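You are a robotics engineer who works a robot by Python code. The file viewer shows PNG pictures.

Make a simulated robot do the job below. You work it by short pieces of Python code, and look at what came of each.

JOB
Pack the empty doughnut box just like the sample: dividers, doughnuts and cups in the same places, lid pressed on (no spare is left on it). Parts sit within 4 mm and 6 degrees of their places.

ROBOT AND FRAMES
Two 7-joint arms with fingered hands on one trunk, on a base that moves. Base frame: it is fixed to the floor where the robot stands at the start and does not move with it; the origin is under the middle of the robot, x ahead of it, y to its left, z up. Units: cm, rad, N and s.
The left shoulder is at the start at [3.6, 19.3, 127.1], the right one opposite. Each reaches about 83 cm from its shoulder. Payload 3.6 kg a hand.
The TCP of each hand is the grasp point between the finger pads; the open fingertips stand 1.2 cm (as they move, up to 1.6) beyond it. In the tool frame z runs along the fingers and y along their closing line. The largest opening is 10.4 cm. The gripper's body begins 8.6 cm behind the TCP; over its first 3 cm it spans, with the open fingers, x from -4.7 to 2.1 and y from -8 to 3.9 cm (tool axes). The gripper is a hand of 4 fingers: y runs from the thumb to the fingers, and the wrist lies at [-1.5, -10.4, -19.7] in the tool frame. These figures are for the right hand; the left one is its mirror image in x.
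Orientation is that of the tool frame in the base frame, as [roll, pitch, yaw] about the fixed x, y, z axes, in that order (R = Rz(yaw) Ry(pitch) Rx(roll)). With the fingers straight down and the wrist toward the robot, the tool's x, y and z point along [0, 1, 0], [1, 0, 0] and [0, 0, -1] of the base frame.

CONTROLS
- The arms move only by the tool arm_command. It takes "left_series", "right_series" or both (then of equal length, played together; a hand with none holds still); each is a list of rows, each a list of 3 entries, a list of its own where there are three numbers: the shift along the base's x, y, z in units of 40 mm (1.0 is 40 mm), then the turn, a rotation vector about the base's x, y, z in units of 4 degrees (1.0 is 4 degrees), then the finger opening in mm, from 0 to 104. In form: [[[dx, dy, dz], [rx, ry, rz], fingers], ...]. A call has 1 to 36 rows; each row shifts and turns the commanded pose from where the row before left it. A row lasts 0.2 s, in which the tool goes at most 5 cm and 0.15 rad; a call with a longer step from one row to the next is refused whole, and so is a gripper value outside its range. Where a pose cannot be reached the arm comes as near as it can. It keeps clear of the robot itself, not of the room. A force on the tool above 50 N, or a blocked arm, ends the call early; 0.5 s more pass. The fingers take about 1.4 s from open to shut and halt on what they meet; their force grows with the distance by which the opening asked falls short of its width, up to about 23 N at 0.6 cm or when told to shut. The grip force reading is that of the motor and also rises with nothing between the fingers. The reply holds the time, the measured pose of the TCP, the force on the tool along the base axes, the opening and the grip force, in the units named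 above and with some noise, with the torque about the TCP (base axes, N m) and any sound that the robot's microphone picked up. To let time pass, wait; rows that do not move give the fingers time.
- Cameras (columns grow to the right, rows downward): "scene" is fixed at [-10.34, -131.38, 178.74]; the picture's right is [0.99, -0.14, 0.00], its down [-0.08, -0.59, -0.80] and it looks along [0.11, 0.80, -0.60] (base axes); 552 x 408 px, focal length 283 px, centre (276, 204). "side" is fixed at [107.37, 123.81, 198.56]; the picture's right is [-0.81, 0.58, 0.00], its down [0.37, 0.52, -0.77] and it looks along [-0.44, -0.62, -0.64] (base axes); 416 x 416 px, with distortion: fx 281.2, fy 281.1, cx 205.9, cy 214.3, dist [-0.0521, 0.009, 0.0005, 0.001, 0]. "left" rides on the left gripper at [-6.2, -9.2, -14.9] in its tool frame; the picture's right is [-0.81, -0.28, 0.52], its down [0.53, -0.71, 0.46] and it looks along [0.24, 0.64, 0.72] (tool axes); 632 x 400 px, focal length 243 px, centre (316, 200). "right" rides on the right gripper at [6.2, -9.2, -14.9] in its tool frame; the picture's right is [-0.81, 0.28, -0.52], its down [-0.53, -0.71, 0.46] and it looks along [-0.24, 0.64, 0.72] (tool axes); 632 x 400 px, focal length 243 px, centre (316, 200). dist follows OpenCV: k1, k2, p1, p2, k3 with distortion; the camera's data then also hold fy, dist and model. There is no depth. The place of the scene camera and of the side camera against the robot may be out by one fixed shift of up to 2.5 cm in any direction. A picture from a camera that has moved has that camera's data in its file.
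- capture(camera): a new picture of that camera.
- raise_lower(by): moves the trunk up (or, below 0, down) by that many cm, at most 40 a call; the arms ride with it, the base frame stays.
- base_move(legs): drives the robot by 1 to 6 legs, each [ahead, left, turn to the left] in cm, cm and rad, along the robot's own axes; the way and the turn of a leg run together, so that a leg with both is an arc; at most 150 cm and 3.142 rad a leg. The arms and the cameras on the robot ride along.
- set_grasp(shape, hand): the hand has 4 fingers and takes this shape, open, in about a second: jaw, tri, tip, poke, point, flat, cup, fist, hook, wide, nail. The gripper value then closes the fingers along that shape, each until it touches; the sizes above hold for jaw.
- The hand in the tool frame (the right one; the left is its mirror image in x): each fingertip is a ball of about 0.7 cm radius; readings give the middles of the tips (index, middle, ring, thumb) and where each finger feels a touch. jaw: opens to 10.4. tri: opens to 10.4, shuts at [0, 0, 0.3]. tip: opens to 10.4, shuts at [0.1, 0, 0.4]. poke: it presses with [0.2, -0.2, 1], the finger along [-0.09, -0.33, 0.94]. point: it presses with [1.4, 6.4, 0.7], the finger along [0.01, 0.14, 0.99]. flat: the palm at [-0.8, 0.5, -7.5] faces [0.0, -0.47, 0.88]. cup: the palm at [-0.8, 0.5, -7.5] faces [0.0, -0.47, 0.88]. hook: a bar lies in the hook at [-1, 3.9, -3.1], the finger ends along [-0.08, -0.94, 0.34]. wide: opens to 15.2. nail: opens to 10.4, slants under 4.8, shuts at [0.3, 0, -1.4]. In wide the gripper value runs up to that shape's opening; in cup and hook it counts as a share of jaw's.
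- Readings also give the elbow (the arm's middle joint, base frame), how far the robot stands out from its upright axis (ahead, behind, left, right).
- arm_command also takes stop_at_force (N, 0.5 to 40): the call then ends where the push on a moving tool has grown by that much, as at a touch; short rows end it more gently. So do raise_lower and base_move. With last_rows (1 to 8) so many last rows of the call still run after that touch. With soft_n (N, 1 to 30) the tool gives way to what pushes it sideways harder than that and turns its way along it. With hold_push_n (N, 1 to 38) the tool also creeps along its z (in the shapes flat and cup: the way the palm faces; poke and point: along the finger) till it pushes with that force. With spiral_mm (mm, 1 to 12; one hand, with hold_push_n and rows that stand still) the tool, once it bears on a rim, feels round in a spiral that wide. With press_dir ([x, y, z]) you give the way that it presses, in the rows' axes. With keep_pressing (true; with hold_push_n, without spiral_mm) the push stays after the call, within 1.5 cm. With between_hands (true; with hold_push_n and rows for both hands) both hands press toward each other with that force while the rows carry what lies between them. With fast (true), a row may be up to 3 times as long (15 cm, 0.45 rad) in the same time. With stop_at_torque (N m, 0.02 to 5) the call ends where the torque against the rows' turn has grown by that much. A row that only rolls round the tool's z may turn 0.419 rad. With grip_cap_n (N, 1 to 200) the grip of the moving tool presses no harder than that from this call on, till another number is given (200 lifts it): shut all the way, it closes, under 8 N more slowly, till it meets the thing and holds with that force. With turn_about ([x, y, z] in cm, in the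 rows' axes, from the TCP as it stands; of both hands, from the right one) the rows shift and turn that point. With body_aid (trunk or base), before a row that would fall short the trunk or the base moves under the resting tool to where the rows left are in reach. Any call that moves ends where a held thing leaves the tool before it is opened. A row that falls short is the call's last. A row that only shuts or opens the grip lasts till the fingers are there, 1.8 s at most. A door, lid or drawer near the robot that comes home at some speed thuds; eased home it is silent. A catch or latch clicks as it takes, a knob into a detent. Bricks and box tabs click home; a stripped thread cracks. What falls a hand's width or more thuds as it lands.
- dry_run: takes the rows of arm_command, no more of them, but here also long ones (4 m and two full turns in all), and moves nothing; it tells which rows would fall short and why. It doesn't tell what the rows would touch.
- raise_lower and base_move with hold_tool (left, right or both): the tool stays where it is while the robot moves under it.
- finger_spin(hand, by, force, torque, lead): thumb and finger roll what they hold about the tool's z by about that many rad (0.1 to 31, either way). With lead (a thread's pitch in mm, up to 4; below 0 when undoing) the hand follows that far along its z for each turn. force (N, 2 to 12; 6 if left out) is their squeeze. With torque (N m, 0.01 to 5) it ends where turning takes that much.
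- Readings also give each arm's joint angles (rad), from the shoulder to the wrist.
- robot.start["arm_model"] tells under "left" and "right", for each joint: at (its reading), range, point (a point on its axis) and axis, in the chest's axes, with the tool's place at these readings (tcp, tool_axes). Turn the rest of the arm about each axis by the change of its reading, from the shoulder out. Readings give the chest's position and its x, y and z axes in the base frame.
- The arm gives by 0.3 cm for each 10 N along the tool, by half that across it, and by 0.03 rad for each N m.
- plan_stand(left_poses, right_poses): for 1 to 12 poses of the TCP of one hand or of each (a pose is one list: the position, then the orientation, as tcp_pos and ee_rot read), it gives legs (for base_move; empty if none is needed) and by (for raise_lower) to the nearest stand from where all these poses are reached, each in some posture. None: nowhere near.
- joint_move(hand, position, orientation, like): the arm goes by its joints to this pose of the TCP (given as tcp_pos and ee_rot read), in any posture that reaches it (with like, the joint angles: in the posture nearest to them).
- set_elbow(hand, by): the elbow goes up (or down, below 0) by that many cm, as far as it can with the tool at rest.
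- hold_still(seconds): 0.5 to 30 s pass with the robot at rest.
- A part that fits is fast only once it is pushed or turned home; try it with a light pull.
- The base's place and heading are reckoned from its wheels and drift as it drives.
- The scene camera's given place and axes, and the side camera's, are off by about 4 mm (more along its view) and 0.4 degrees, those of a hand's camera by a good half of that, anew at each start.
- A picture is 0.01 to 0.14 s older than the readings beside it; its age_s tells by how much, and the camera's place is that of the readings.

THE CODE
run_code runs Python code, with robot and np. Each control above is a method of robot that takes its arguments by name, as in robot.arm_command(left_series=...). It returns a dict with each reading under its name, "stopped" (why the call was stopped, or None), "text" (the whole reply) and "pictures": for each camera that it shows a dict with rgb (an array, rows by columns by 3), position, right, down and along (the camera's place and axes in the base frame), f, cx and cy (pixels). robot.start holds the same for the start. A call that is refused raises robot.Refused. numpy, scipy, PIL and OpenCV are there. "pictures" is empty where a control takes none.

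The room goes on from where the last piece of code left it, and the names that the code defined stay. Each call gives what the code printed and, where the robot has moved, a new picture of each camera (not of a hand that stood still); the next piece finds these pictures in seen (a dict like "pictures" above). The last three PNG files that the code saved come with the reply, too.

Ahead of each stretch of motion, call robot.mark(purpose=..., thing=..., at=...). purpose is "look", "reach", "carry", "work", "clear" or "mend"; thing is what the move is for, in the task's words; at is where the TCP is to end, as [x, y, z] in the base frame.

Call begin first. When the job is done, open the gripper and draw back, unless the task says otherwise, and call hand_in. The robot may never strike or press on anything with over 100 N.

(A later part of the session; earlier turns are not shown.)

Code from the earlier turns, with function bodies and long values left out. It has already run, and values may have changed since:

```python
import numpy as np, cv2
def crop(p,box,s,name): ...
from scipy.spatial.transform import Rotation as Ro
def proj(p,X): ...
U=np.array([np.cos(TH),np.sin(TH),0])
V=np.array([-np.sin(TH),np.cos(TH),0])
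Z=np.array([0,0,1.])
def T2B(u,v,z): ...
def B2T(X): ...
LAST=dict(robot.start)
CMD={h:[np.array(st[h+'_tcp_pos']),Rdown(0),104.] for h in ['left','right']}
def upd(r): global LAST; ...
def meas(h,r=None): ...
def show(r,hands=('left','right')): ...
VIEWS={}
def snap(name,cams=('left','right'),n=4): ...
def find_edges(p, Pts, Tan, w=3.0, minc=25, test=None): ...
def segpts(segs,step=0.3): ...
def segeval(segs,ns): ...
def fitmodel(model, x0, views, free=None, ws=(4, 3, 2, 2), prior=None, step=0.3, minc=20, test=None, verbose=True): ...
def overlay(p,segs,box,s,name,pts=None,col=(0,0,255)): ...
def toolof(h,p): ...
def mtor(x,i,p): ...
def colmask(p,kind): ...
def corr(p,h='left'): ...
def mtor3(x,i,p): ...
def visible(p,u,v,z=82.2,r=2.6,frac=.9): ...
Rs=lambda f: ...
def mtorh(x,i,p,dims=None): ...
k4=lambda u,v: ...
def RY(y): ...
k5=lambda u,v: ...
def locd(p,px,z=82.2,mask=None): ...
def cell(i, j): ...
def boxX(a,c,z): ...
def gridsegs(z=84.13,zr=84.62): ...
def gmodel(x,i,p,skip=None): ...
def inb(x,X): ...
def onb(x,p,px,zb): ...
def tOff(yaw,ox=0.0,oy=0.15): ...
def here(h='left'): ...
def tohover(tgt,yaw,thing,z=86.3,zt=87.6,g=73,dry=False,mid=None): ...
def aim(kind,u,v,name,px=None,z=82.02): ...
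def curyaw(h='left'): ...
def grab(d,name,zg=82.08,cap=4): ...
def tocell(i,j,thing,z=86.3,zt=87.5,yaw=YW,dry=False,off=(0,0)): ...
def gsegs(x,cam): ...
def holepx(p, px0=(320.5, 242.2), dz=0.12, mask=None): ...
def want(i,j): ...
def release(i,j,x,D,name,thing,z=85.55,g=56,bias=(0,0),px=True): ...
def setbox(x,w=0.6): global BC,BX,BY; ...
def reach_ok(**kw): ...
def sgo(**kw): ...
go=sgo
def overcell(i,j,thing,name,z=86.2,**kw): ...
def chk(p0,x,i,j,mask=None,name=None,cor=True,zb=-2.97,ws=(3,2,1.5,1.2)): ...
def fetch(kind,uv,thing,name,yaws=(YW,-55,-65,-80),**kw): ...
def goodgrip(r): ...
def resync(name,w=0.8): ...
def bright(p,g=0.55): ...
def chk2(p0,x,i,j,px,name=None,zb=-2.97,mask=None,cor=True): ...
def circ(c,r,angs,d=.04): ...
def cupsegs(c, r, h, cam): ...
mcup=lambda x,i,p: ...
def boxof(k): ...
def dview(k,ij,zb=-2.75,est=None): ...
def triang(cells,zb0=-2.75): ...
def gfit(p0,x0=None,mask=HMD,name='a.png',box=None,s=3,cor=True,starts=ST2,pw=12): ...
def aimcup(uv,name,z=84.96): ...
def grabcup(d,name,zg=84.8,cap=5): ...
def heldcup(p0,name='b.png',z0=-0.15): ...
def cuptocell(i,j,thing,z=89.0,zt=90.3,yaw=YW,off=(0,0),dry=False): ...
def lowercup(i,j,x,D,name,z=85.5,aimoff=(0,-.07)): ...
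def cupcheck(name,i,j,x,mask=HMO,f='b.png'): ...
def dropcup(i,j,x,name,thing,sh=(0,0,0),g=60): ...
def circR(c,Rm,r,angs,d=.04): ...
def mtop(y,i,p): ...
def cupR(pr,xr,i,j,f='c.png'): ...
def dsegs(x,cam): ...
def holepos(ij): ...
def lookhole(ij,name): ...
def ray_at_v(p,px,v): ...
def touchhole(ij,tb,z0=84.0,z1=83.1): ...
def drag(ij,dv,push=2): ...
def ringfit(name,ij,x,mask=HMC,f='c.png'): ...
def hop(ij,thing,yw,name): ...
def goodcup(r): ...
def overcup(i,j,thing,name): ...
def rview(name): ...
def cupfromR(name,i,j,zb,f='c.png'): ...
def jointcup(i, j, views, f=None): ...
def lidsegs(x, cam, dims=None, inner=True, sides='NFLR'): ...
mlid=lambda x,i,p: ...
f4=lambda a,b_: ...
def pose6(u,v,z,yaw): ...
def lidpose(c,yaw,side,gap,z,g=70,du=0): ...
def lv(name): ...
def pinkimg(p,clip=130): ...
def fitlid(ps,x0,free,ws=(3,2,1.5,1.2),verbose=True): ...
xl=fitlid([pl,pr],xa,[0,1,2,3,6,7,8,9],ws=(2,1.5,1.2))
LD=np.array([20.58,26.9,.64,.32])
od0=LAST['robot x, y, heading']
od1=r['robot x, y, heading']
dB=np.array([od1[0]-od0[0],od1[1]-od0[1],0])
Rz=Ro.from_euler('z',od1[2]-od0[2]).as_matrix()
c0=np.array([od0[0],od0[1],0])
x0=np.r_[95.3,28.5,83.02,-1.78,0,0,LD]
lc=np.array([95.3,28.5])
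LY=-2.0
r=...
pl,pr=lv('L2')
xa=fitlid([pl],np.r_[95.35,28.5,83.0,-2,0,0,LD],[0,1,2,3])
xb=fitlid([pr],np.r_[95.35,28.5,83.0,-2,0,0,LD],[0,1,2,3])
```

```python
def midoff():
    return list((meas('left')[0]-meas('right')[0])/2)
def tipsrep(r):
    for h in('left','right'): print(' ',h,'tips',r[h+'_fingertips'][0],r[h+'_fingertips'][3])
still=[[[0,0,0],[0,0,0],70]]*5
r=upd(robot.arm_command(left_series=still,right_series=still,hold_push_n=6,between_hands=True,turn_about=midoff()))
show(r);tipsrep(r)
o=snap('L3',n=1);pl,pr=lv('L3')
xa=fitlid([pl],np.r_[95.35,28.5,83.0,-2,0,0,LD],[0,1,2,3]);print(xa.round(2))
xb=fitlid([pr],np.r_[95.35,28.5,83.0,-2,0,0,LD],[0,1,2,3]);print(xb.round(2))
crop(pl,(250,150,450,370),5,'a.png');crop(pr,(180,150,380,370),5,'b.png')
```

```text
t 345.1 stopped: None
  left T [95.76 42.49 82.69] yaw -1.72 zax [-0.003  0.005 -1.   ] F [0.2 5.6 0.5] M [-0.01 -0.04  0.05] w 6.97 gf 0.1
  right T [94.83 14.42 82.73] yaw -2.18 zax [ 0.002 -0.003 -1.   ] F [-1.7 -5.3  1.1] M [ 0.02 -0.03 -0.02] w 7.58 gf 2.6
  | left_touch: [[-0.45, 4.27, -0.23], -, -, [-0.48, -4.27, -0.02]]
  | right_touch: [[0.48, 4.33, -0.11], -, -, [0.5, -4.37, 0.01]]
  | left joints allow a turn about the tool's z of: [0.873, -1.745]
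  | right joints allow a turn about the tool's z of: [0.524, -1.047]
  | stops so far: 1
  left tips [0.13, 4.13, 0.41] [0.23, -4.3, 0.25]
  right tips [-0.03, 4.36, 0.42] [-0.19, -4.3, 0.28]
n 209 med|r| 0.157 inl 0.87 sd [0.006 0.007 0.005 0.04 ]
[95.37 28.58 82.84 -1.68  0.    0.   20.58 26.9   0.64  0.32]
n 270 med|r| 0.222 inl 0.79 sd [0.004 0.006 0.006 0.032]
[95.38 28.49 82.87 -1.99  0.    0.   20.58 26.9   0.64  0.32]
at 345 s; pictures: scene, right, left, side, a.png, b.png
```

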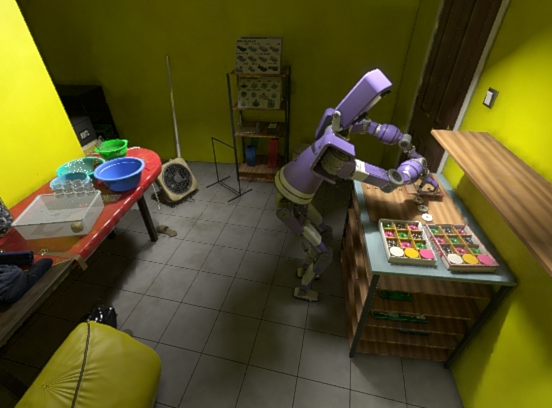

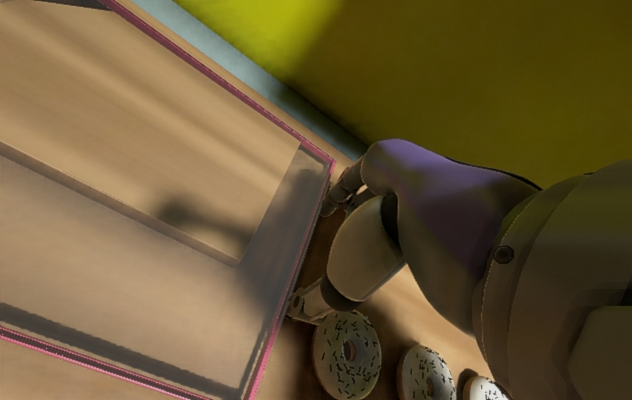

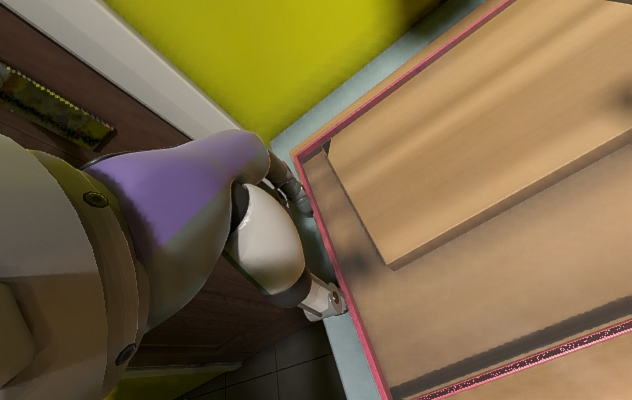

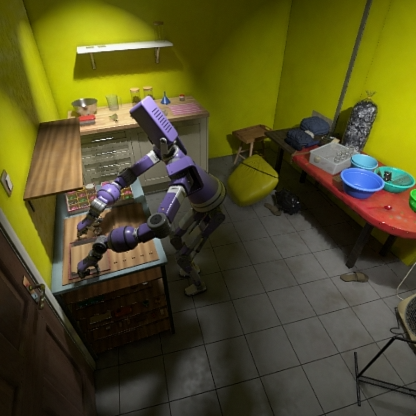

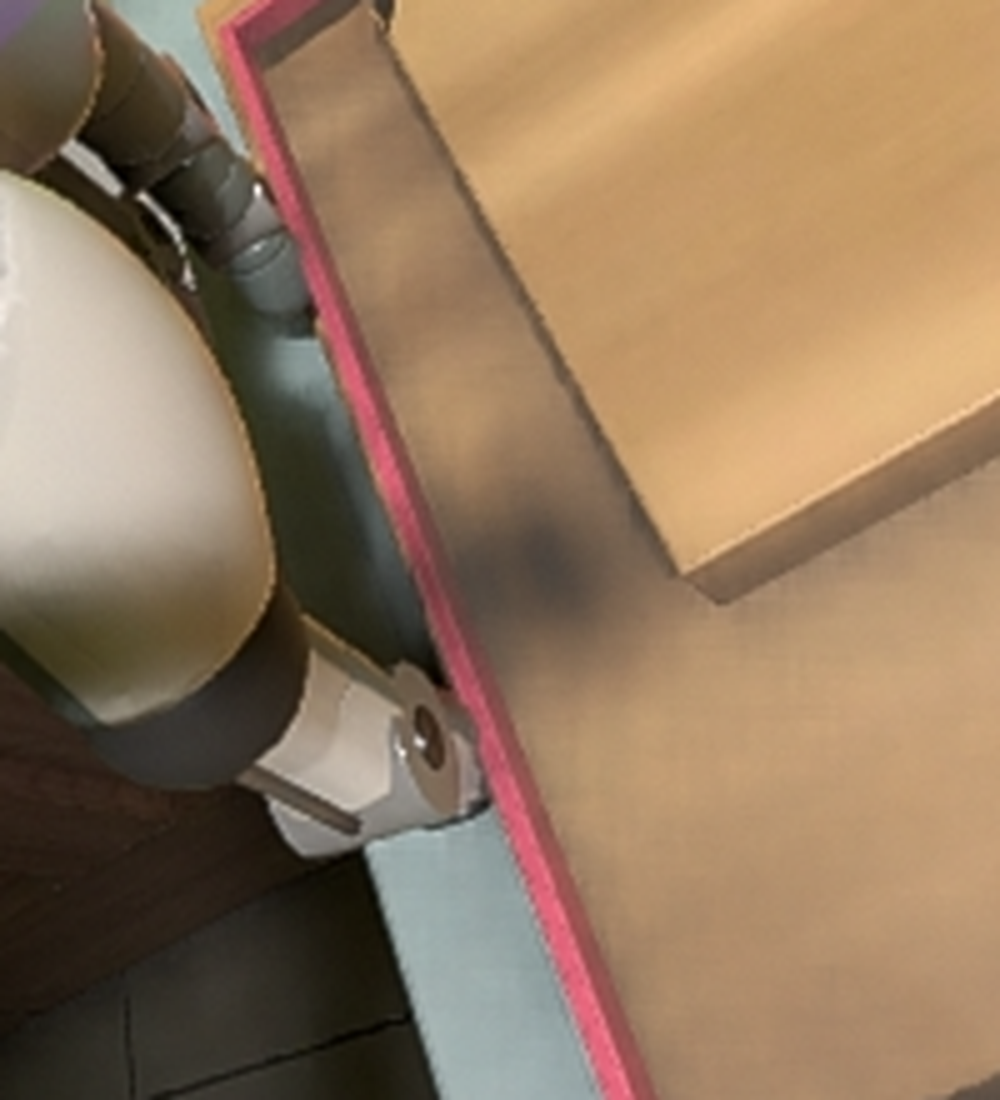

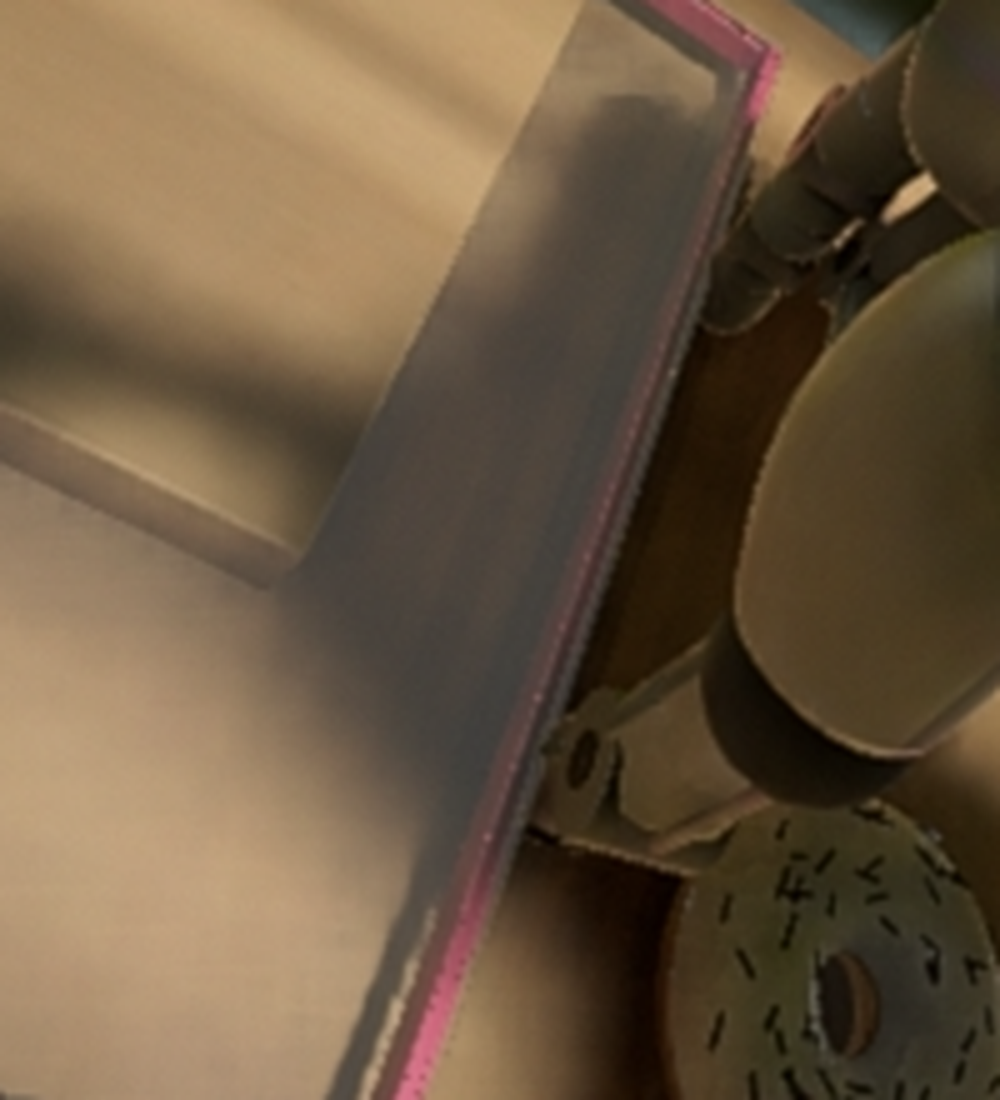

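```python
def lidrows(d,rot=0,n=6,tail=0,g=70,tilt=(0,0)):
    s=np.diff(0.5-0.5*np.cos(np.linspace(0,np.pi,n+1)))*.6+.4/n
    dB=T2B(*d);rv=rot*Z+tilt[0]*U+tilt[1]*V
    return [[list(dB*k/4),list(rv*k/4),g] for k in s]+[[[0,0,0],[0,0,0],g]]*tail
def lidmove(rows,push=7,**kw):
    r=upd(robot.arm_command(left_series=rows,right_series=rows,hold_push_n=push,between_hands=True,turn_about=midoff(),**kw));show(r);tipsrep(r);return r
robot.mark(purpose='carry',thing='lid',at=list(T2B(72.7,-12.1,84.5)))
r=lidmove(lidrows((0,0,2.0),n=5,tail=2))
o=snap('L4',n=1);pl,pr=lv('L4')
xa=fitlid([pl],np.r_[95.35,28.5,84.85,-2,0,0,LD],[0,1,2,3,4,5]);print(xa.round(2))
xb=fitlid([pr],np.r_[95.35,28.5,84.85,-2,0,0,LD],[0,1,2,3,4,5]);print(xb.round(2))
overlay(pl,mlid(xa,0,pl),(250,0,632,400),3,'a.png');overlay(pr,mlid(xb,0,pr),(0,0,400,400),3,'b.png')
```

```text
t 347.0 stopped: None
  left T [95.63 42.44 84.64] yaw -1.83 zax [-0.003  0.005 -1.   ] F [-1.3  7.3 -0.8] M [ 0.02 -0.   -0.01] w 7.03 gf 0.1
  right T [94.82 14.4  84.61] yaw -2.40 zax [ 0.002 -0.006 -1.   ] F [ 1.4 -7.1  0.1] M [-0.05 -0.01  0.  ] w 6.01 gf 0.5
  | left_touch: [[-0.58, 4.23, -0.23], -, -, [-0.61, -4.3, 0.08]]
  | right_touch: [[0.47, 3.76, 0.16], -, -, [0.31, -3.78, 0.14]]
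  | left joints allow a turn about the tool's z of: [0.873, -1.92]
  | right joints allow a turn about the tool's z of: [0.524, -1.222]
  | stops so far: 1
  left tips [0.0, 4.19, 0.37] [0.02, -4.28, 0.31]
  right tips [-0.13, 3.74, 0.37] [-0.34, -3.72, 0.22]
n 242 med|r| 0.079 inl 1.0 sd [0.006 0.011 0.02  0.03  0.044 0.133]
[95.35 28.5  84.76 -1.37  0.74 -0.22 20.58 26.9   0.64  0.32]
n 262 med|r| 0.11 inl 0.9 sd [0.013 0.018 0.029 0.076 0.071 0.209]
[95.27 28.23 84.65 -1.31  0.78 -0.36 20.58 26.9   0.64  0.32]
at 347 s; pictures: scene, right, left, side, a.png, b.png
```

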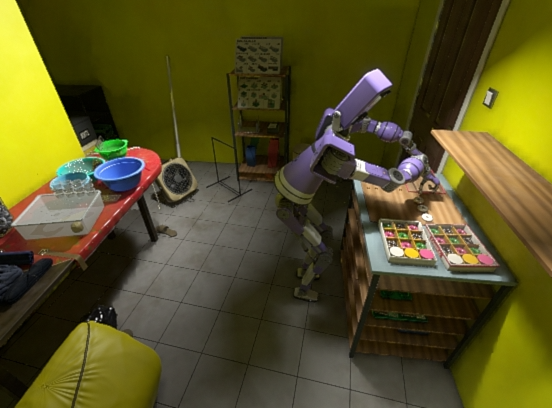

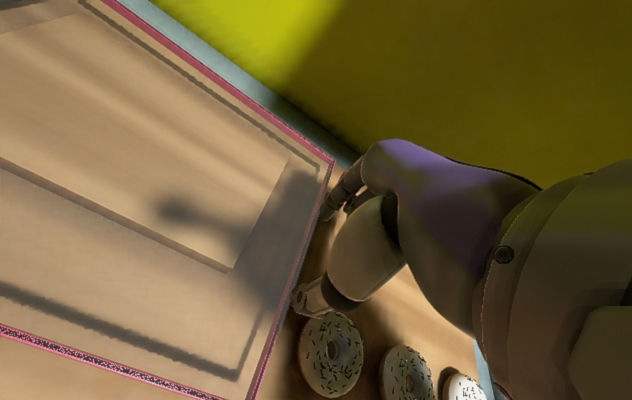

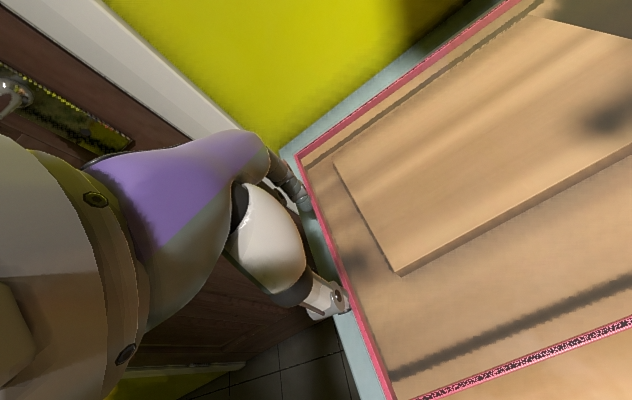

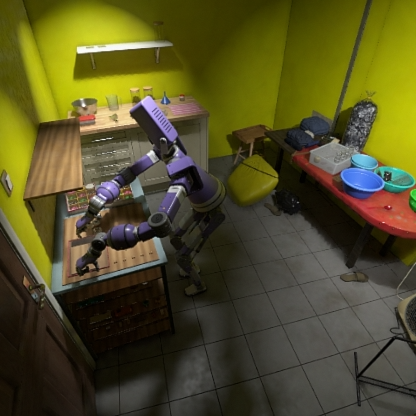

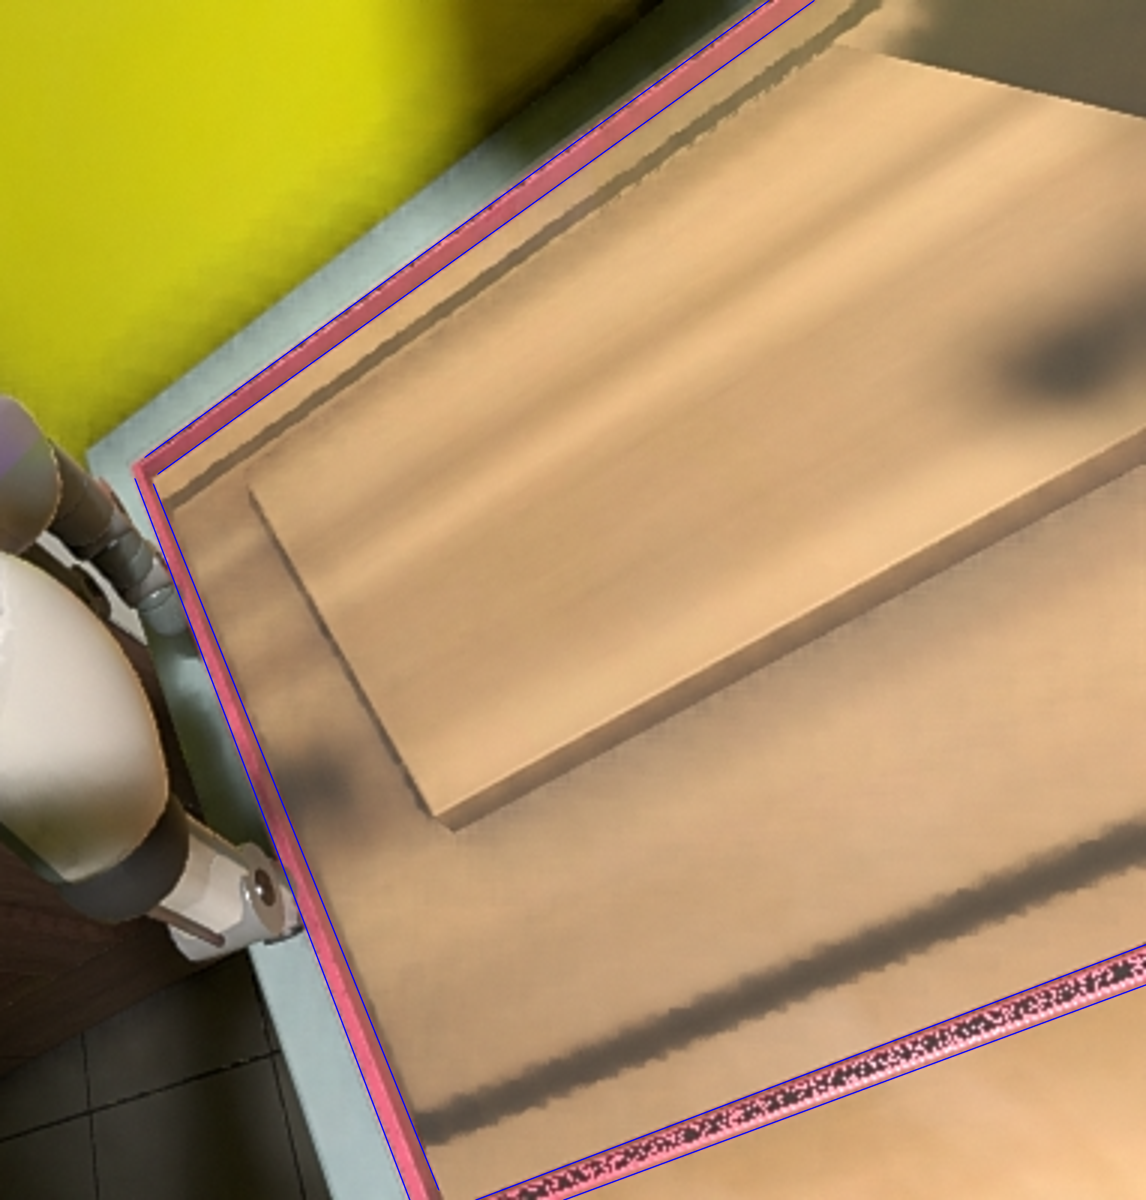

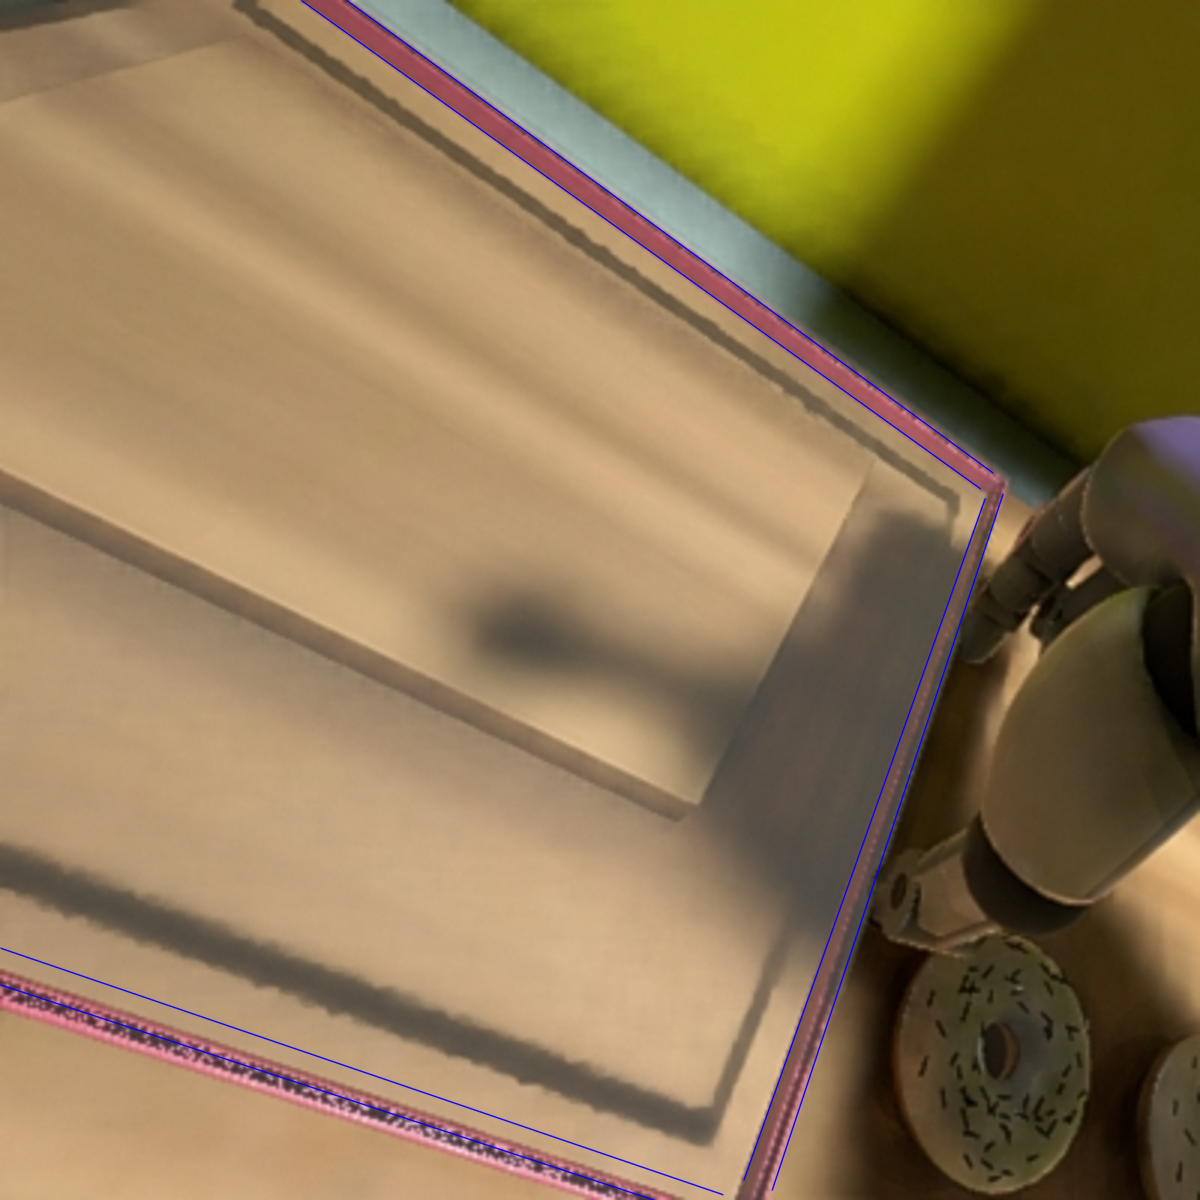

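```python
r=lidmove(lidrows((0,0,1.5),n=5,tail=2),push=8)
def lidnow(name,z,c=(95.35,28.5),yaw=-1.5,show_=True):
    o=snap(name,n=1);pl,pr=lv(name)
    xa=fitlid([pl],np.r_[c[0],c[1],z,yaw,0.5,0,LD],[0,1,2,3,4,5],ws=(5,3,2,1.5,1.2));print('L',xa[:6].round(2))
    xb=fitlid([pr],xa,[0,1,2,3,4,5],ws=(5,3,2,1.5,1.2));print('R',xb[:6].round(2))
    if show_: overlay(pl,mlid(xa,0,pl),(250,0,632,400),3,'a.png');overlay(pr,mlid(xb,0,pr),(0,0,400,400),3,'b.png')
    return xa,xb
xa,xb=lidnow('L5',86.25,show_=False)
```

```text
t 348.9 stopped: None
  left T [95.81 42.36 86.1 ] yaw -1.49 zax [-0.004  0.007 -1.   ] F [ 0.8  7.4 -0.4] M [0.   0.02 0.09] w 6.55 gf 0.6
  right T [94.94 14.5  86.05] yaw -2.40 zax [ 0.004 -0.006 -1.   ] F [-0.7 -9.3 -1.5] M [-0.01  0.02 -0.05] w 6.34 gf 0.4
  | left_touch: [[-0.25, 4.22, -0.2], -, -, [-0.37, -4.1, 0.19]]
  | right_touch: [[0.39, 3.9, 0.21], -, -, [0.23, -3.88, 0.24]]
  | left joints allow a turn about the tool's z of: [1.047, -1.92]
  | right joints allow a turn about the tool's z of: [0.524, -1.222]
  | stops so far: 1
  left tips [0.22, 3.96, 0.41] [0.23, -4.02, 0.31]
  right tips [-0.13, 3.74, 0.37] [-0.39, -3.92, 0.24]
n 233 med|r| 0.192 inl 0.88 sd [0.009 0.022 0.034 0.042 0.063 0.219]
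L [95.31 28.43 86.17 -1.03  0.9  -0.33]
n 274 med|r| 0.236 inl 0.75 sd [0.009 0.018 0.029 0.059 0.071 0.188]
R [95.35 28.48 86.14 -1.23  1.06 -0.01]
at 349 s; pictures: scene, right, left, side
```

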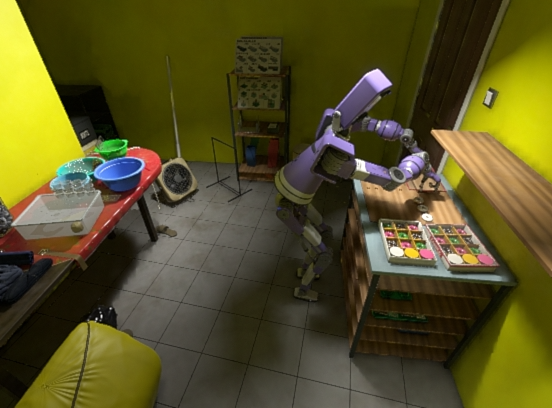

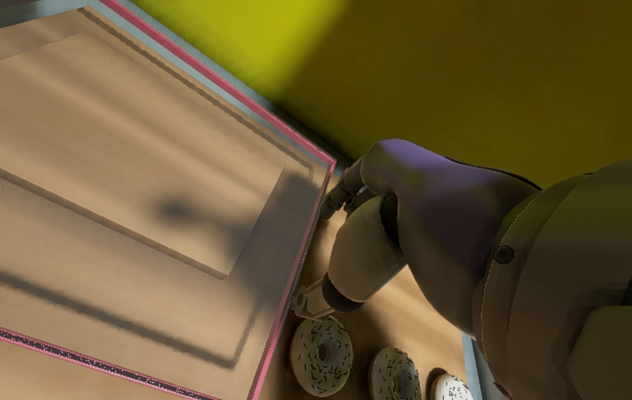

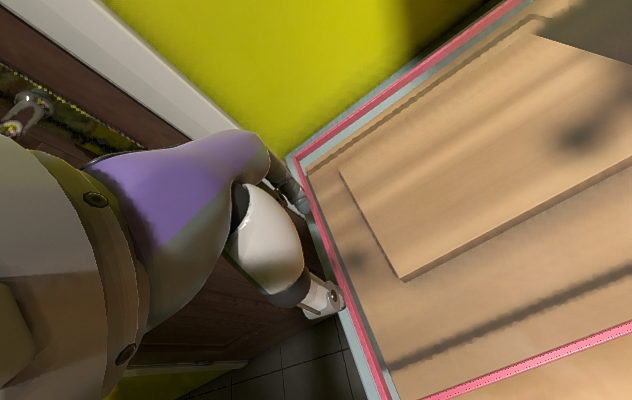

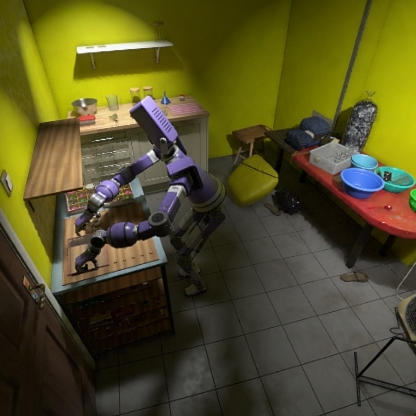

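```python
def carryrows(dxy,zs,N,rot=0,tilt=(0,0),g=70,tail=1):
    t=np.linspace(0,1,N+1);ramp=.16
    v=np.minimum(1,np.minimum((t[:-1]+t[1:])/2/ramp,(1-(t[:-1]+t[1:])/2)/ramp)+.05);s=np.r_[0,np.cumsum(v)]/v.sum()
    z=np.interp(t,[0,.12,.25,.85,1],[0,zs[0]*.7,zs[0],zs[0],zs[1]]);rows=[]
    for k in range(N):
        ds=s[k+1]-s[k];rv=(rot*Z+tilt[0]*U+tilt[1]*V)*ds
        rows.append([list(T2B(dxy[0]*ds,dxy[1]*ds,z[k+1]-z[k])/4),list(rv/4),g])
    return rows+[[[0,0,0],[0,0,0],g]]*tail
rows=carryrows((-22.65,-54.45),(1.6,0.5),33,tilt=(-.85,0))
print(max(np.linalg.norm(r_[0])*4 for r_ in rows))
rr=robot.dry_run(left_series=rows,right_series=rows);print(rr['text'].split('\n')[0])
if 'every row is in reach' in rr['text']:
    r=lidmove(rows,push=11)
    xa,xb=lidnow('L6',86.65,c=(72.7,-26))
```

```text
2.0916578665418304
every row is in reach
t 351.6 stopped: stopped in row 11 (right hand): the held thing left the tool; the commanded pose is now the measured one
  left T [90.16 29.46 87.73] yaw -2.12 zax [-0.002 -0.001 -1.   ] F [ 0.  -0.4  0.2] M [-0.01 -0.02  0.  ] w 6.8 gf 0.1
  right T [89.41  0.8  87.67] yaw -2.06 zax [ 0.004 -0.    -1.   ] F [ 0.9 -0.2 -0.3] M [ 0.02  0.01 -0.01] w 6.97 gf 0.0
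  | left joints allow a turn about the tool's z of: [2.094, -2.618]
  | right joints allow a turn about the tool's z of: [1.745, -2.094]
  | stops so far: 1
  | stopped in row 11 (right hand): the held thing left the tool; the commanded pose is now the measured one
  left tips [0.0, 4.21, 0.44] [0.06, -4.22, 0.24]
  right tips [-0.07, 4.22, 0.4] [0.04, -4.34, 0.37]
numpy/_core/fromnumeric.py:3860: RuntimeWarning: Mean of empty slice.
  return _methods._mean(a, axis=axis, dtype=dtype,
numpy/_core/_methods.py:144: RuntimeWarning: invalid value encountered in scalar divide
  ret = ret.dtype.type(ret / rcount)
code16:54: RuntimeWarning: Mean of empty slice.
  print('n',len(rr),'med|r|',np.median(abs(rr)).round(3),'inl',(abs(rr)<.7).mean().round(2),'sd',None if sd is None else sd.round(3))
n 0 med|r| nan inl nan sd None
L [ 72.7  -26.    86.65  -1.5    0.5    0.  ]
n 0 med|r| nan inl nan sd None
R [ 72.7  -26.    86.65  -1.5    0.5    0.  ]
at 352 s; pictures: scene, right, left, side, a.png, b.png
```

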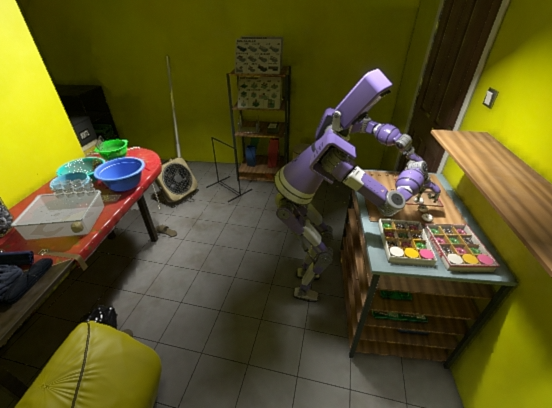

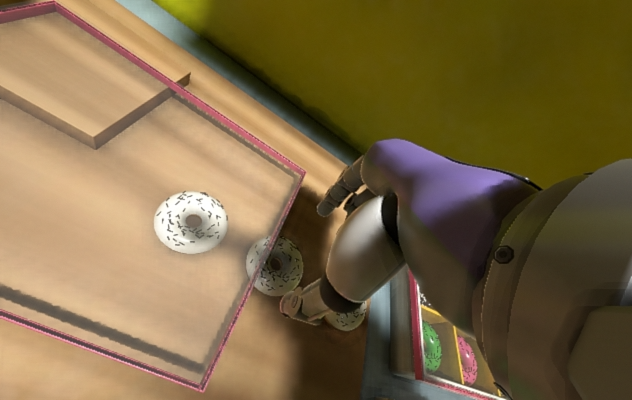

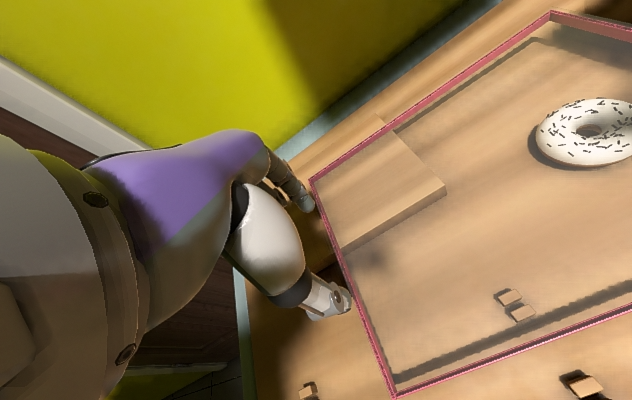

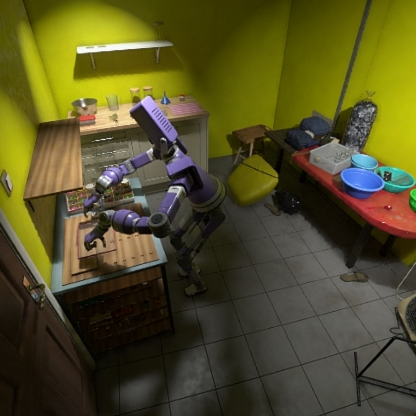

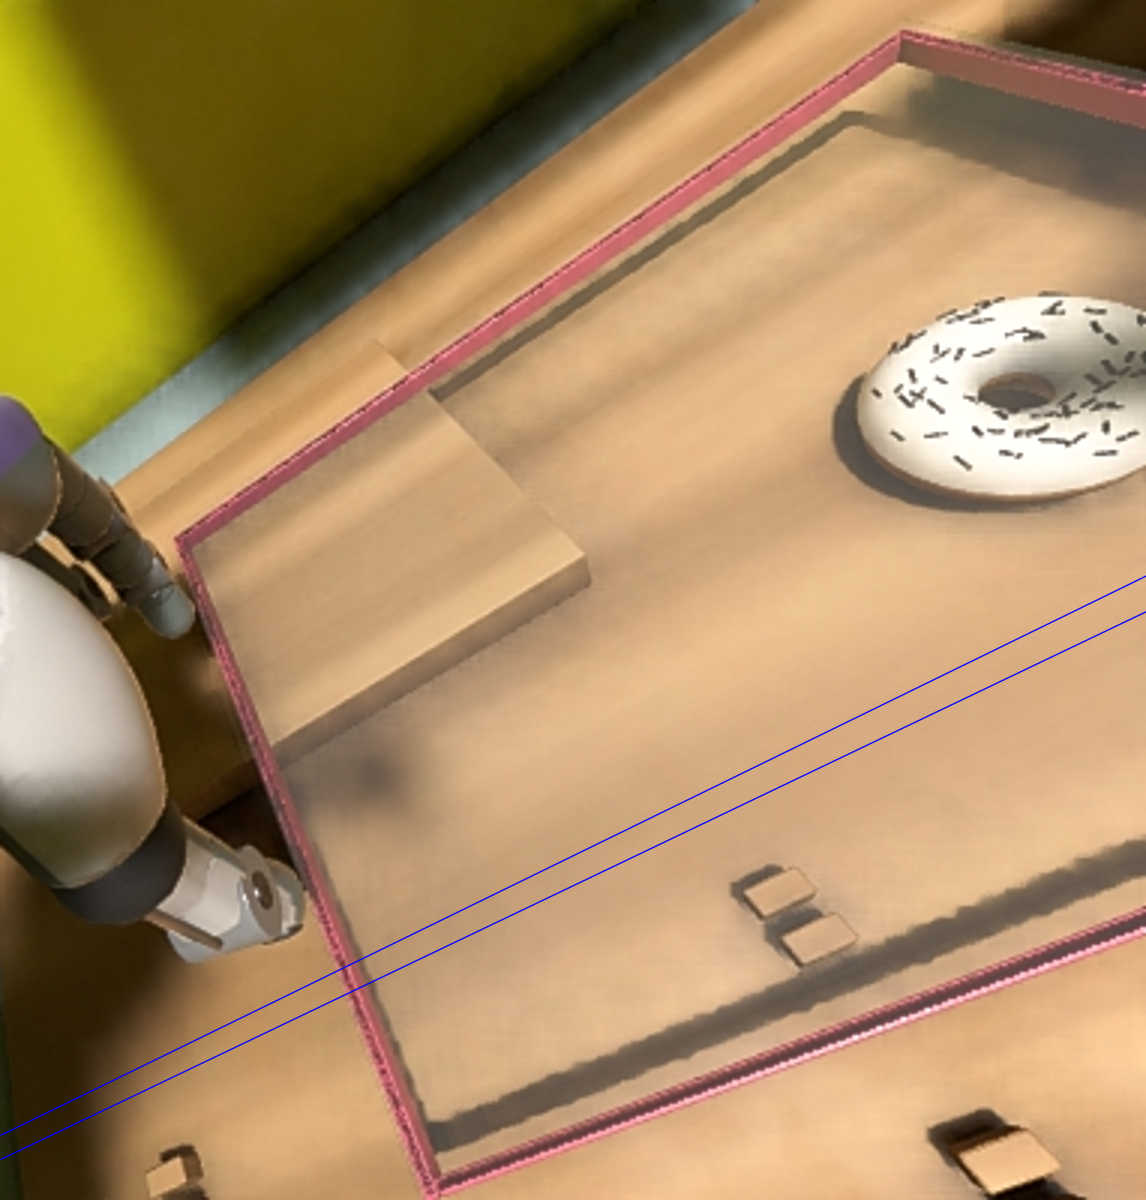

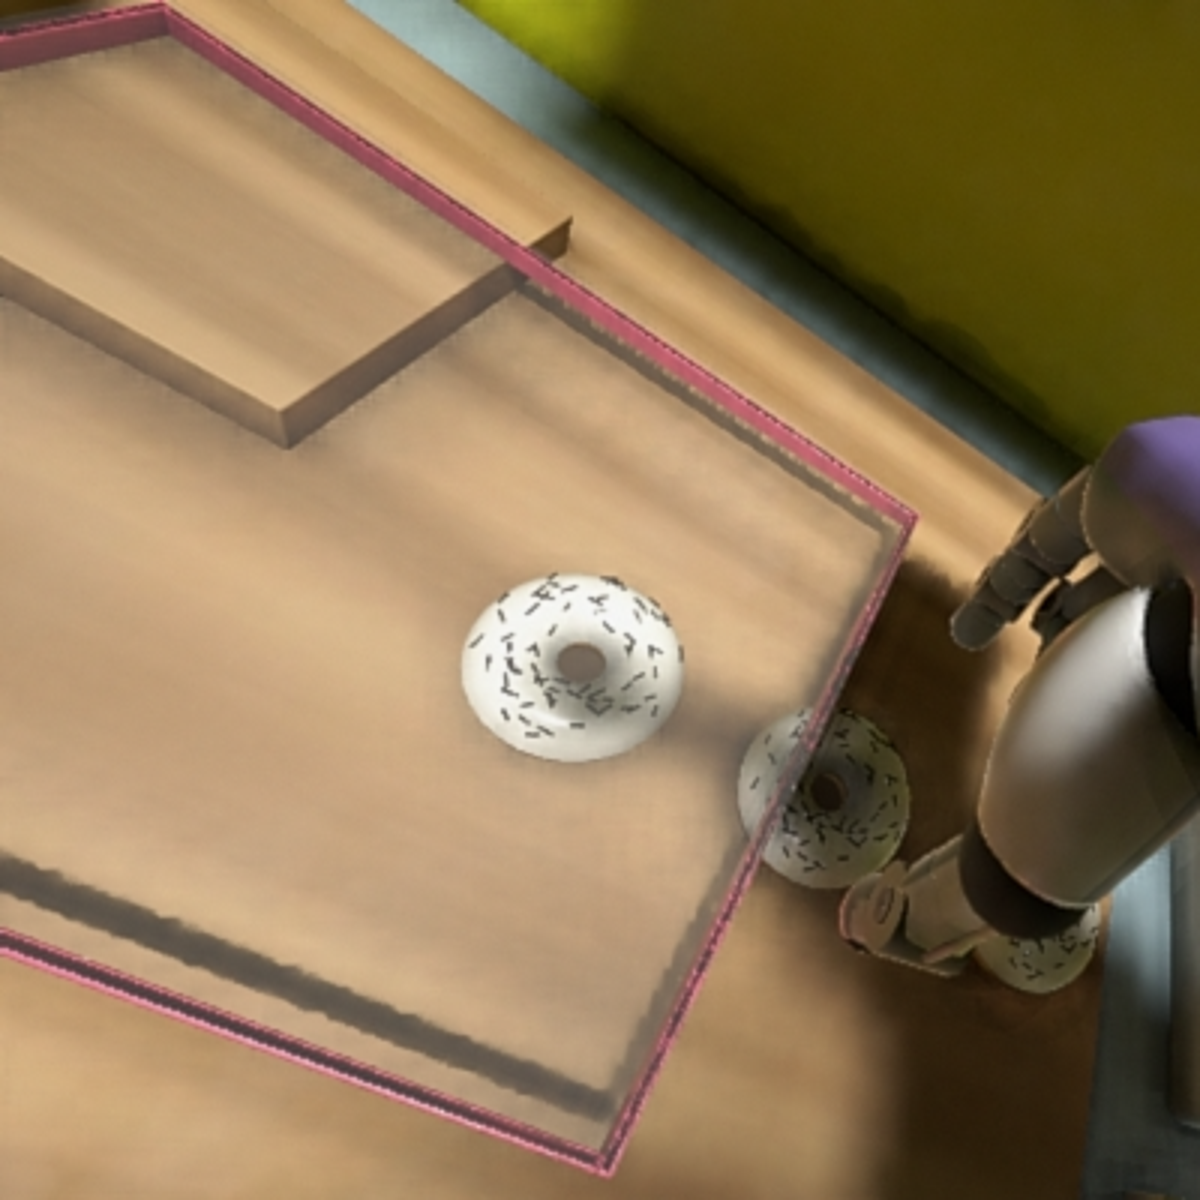

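```python
pl,pr=lv('L6')
best=None
for du in(-1,0,1):
  for dv in(-1,0,1):
    x0=np.r_[89.5+du,15.5+dv,83.4,-2,0,0,LD]
    xa=fitlid([pl,pr],x0,[0,1,2,3,4,5],ws=(10,6,4,3,2,1.5,1.2),verbose=False)
    sc=0
    for p in(pl,pr):
        q=pinkimg(p);S_=mlid(xa,0,q);Pp,Tt=segeval(S_,segpts(S_));f_,n,ok=find_edges(q,Pp,Tt,1.5,15);sc+=((abs(((proj(q,Pp)-f_)*n).sum(1))<.6)&ok).sum()
    if best is None or sc>best[0]: best=(sc,xa)
xj=best[1];print(best[0],xj[:6].round(2))
xa=fitlid([pl],xj,[0,1,2,3,4,5],ws=(2,1.5,1.2));print('L',xa[:6].round(2))
xb=fitlid([pr],xj,[0,1,2,3,4,5],ws=(2,1.5,1.2));print('R',xb[:6].round(2))
overlay(pl,mlid(xa,0,pl),(250,0,632,400),3,'a.png');overlay(pr,mlid(xb,0,pr),(0,0,400,400),3,'b.png')
for px in((193,221),(276,264)): locd(pr,px,82.02)
p0=lv('L0')[1]
for px in((180,286),(278,331),(360,366)): locd(p0,px,82.02)
print(LAST['text'])
```

```text
427 [90.38 16.31 84.01 -2.23 -0.48  0.11]
n 334 med|r| 0.112 inl 1.0 sd [0.005 0.01  0.016 0.028 0.038 0.11 ]
L [90.39 16.36 83.95 -2.18 -0.65 -0.31]
n 333 med|r| 0.123 inl 0.89 sd [0.007 0.014 0.05  0.04  0.048 0.305]
R [90.36 16.2  83.64 -2.21 -0.55 -0.58]
n 117 med|r| 0.334 inl 0.81 sd [0.008 0.008]
[89.4   9.59 82.02] [89.38   9.535]
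n 92 med|r| 0.309 inl 0.61 sd [0.008 0.008]
[89.32  1.37 82.02] [89.265  1.305]
n 120 med|r| 0.271 inl 0.77 sd [0.004 0.007]
[89.37  9.78 82.02] [89.296  9.762]
n 96 med|r| 0.312 inl 0.8 sd [0.006 0.006]
[89.28  1.67 82.02] [89.218  1.667]
n 88 med|r| 0.188 inl 0.88 sd [0.007 0.007]
[89.39 -6.74 82.02] [89.202 -6.42 ]
time: 351.6
left_tcp_pos: [94.67, 5.78, 87.73]
left_ee_rot: [-3.14, 0.001, 1.279]
left_wrist_force: [-0.1, -0.4, 0.2]
left_moment: [-0.02, -0.02, 0.0]
left_grip_width: 6.8
left_finger_force: 0.1
left_shape: tip
left_fingertips: [[0.0, 4.21, 0.44], [0.88, -0.34, -4.71], [2.49, -0.74, -5.45], [0.06, -4.22, 0.24]]
left_joint angles: [1.738, 1.058, -1.417, 1.796, 0.876, -1.038, 0.934]
left_elbow: [68.69, 33.63, 110.75]
right_tcp_pos: [86.73, -21.76, 87.67]
right_ee_rot: [3.138, 0.0, 1.28]
right_wrist_force: [0.8, -0.4, -0.3]
right_moment: [0.02, 0.01, -0.01]
right_grip_width: 6.97
right_finger_force: 0.0
right_shape: tip
right_fingertips: [[-0.07, 4.22, 0.4], [-0.93, -0.34, -4.68], [-2.57, -0.7, -5.5], [0.04, -4.34, 0.37]]
right_joint angles: [1.532, 0.365, -1.124, 1.653, 0.511, -1.484, 1.025]
right_elbow: [54.34, -38.56, 101.78]
left joints allow a turn about the tool's z of: [2.094, -2.618]
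right joints allow a turn about the tool's z of: [1.745, -2.094]
trunk travel left (down, up): [-39.5, 14.1]
robot x, y, heading: [31.32, -1.05, -0.329]
stands out: [64.6, 26.0, 52.0, 35.0]
chest position: [36.49, -2.79, 117.07]
chest axes: [[0.8305, -0.2826, -0.48], [0.3218, 0.9468, -0.0005], [0.4546, -0.154, 0.8773]]
stops so far: 1
stopped in row 11 (right hand): the held thing left the tool; the commanded pose is now the measured one
at 352 s; pictures: a.png, b.png
```

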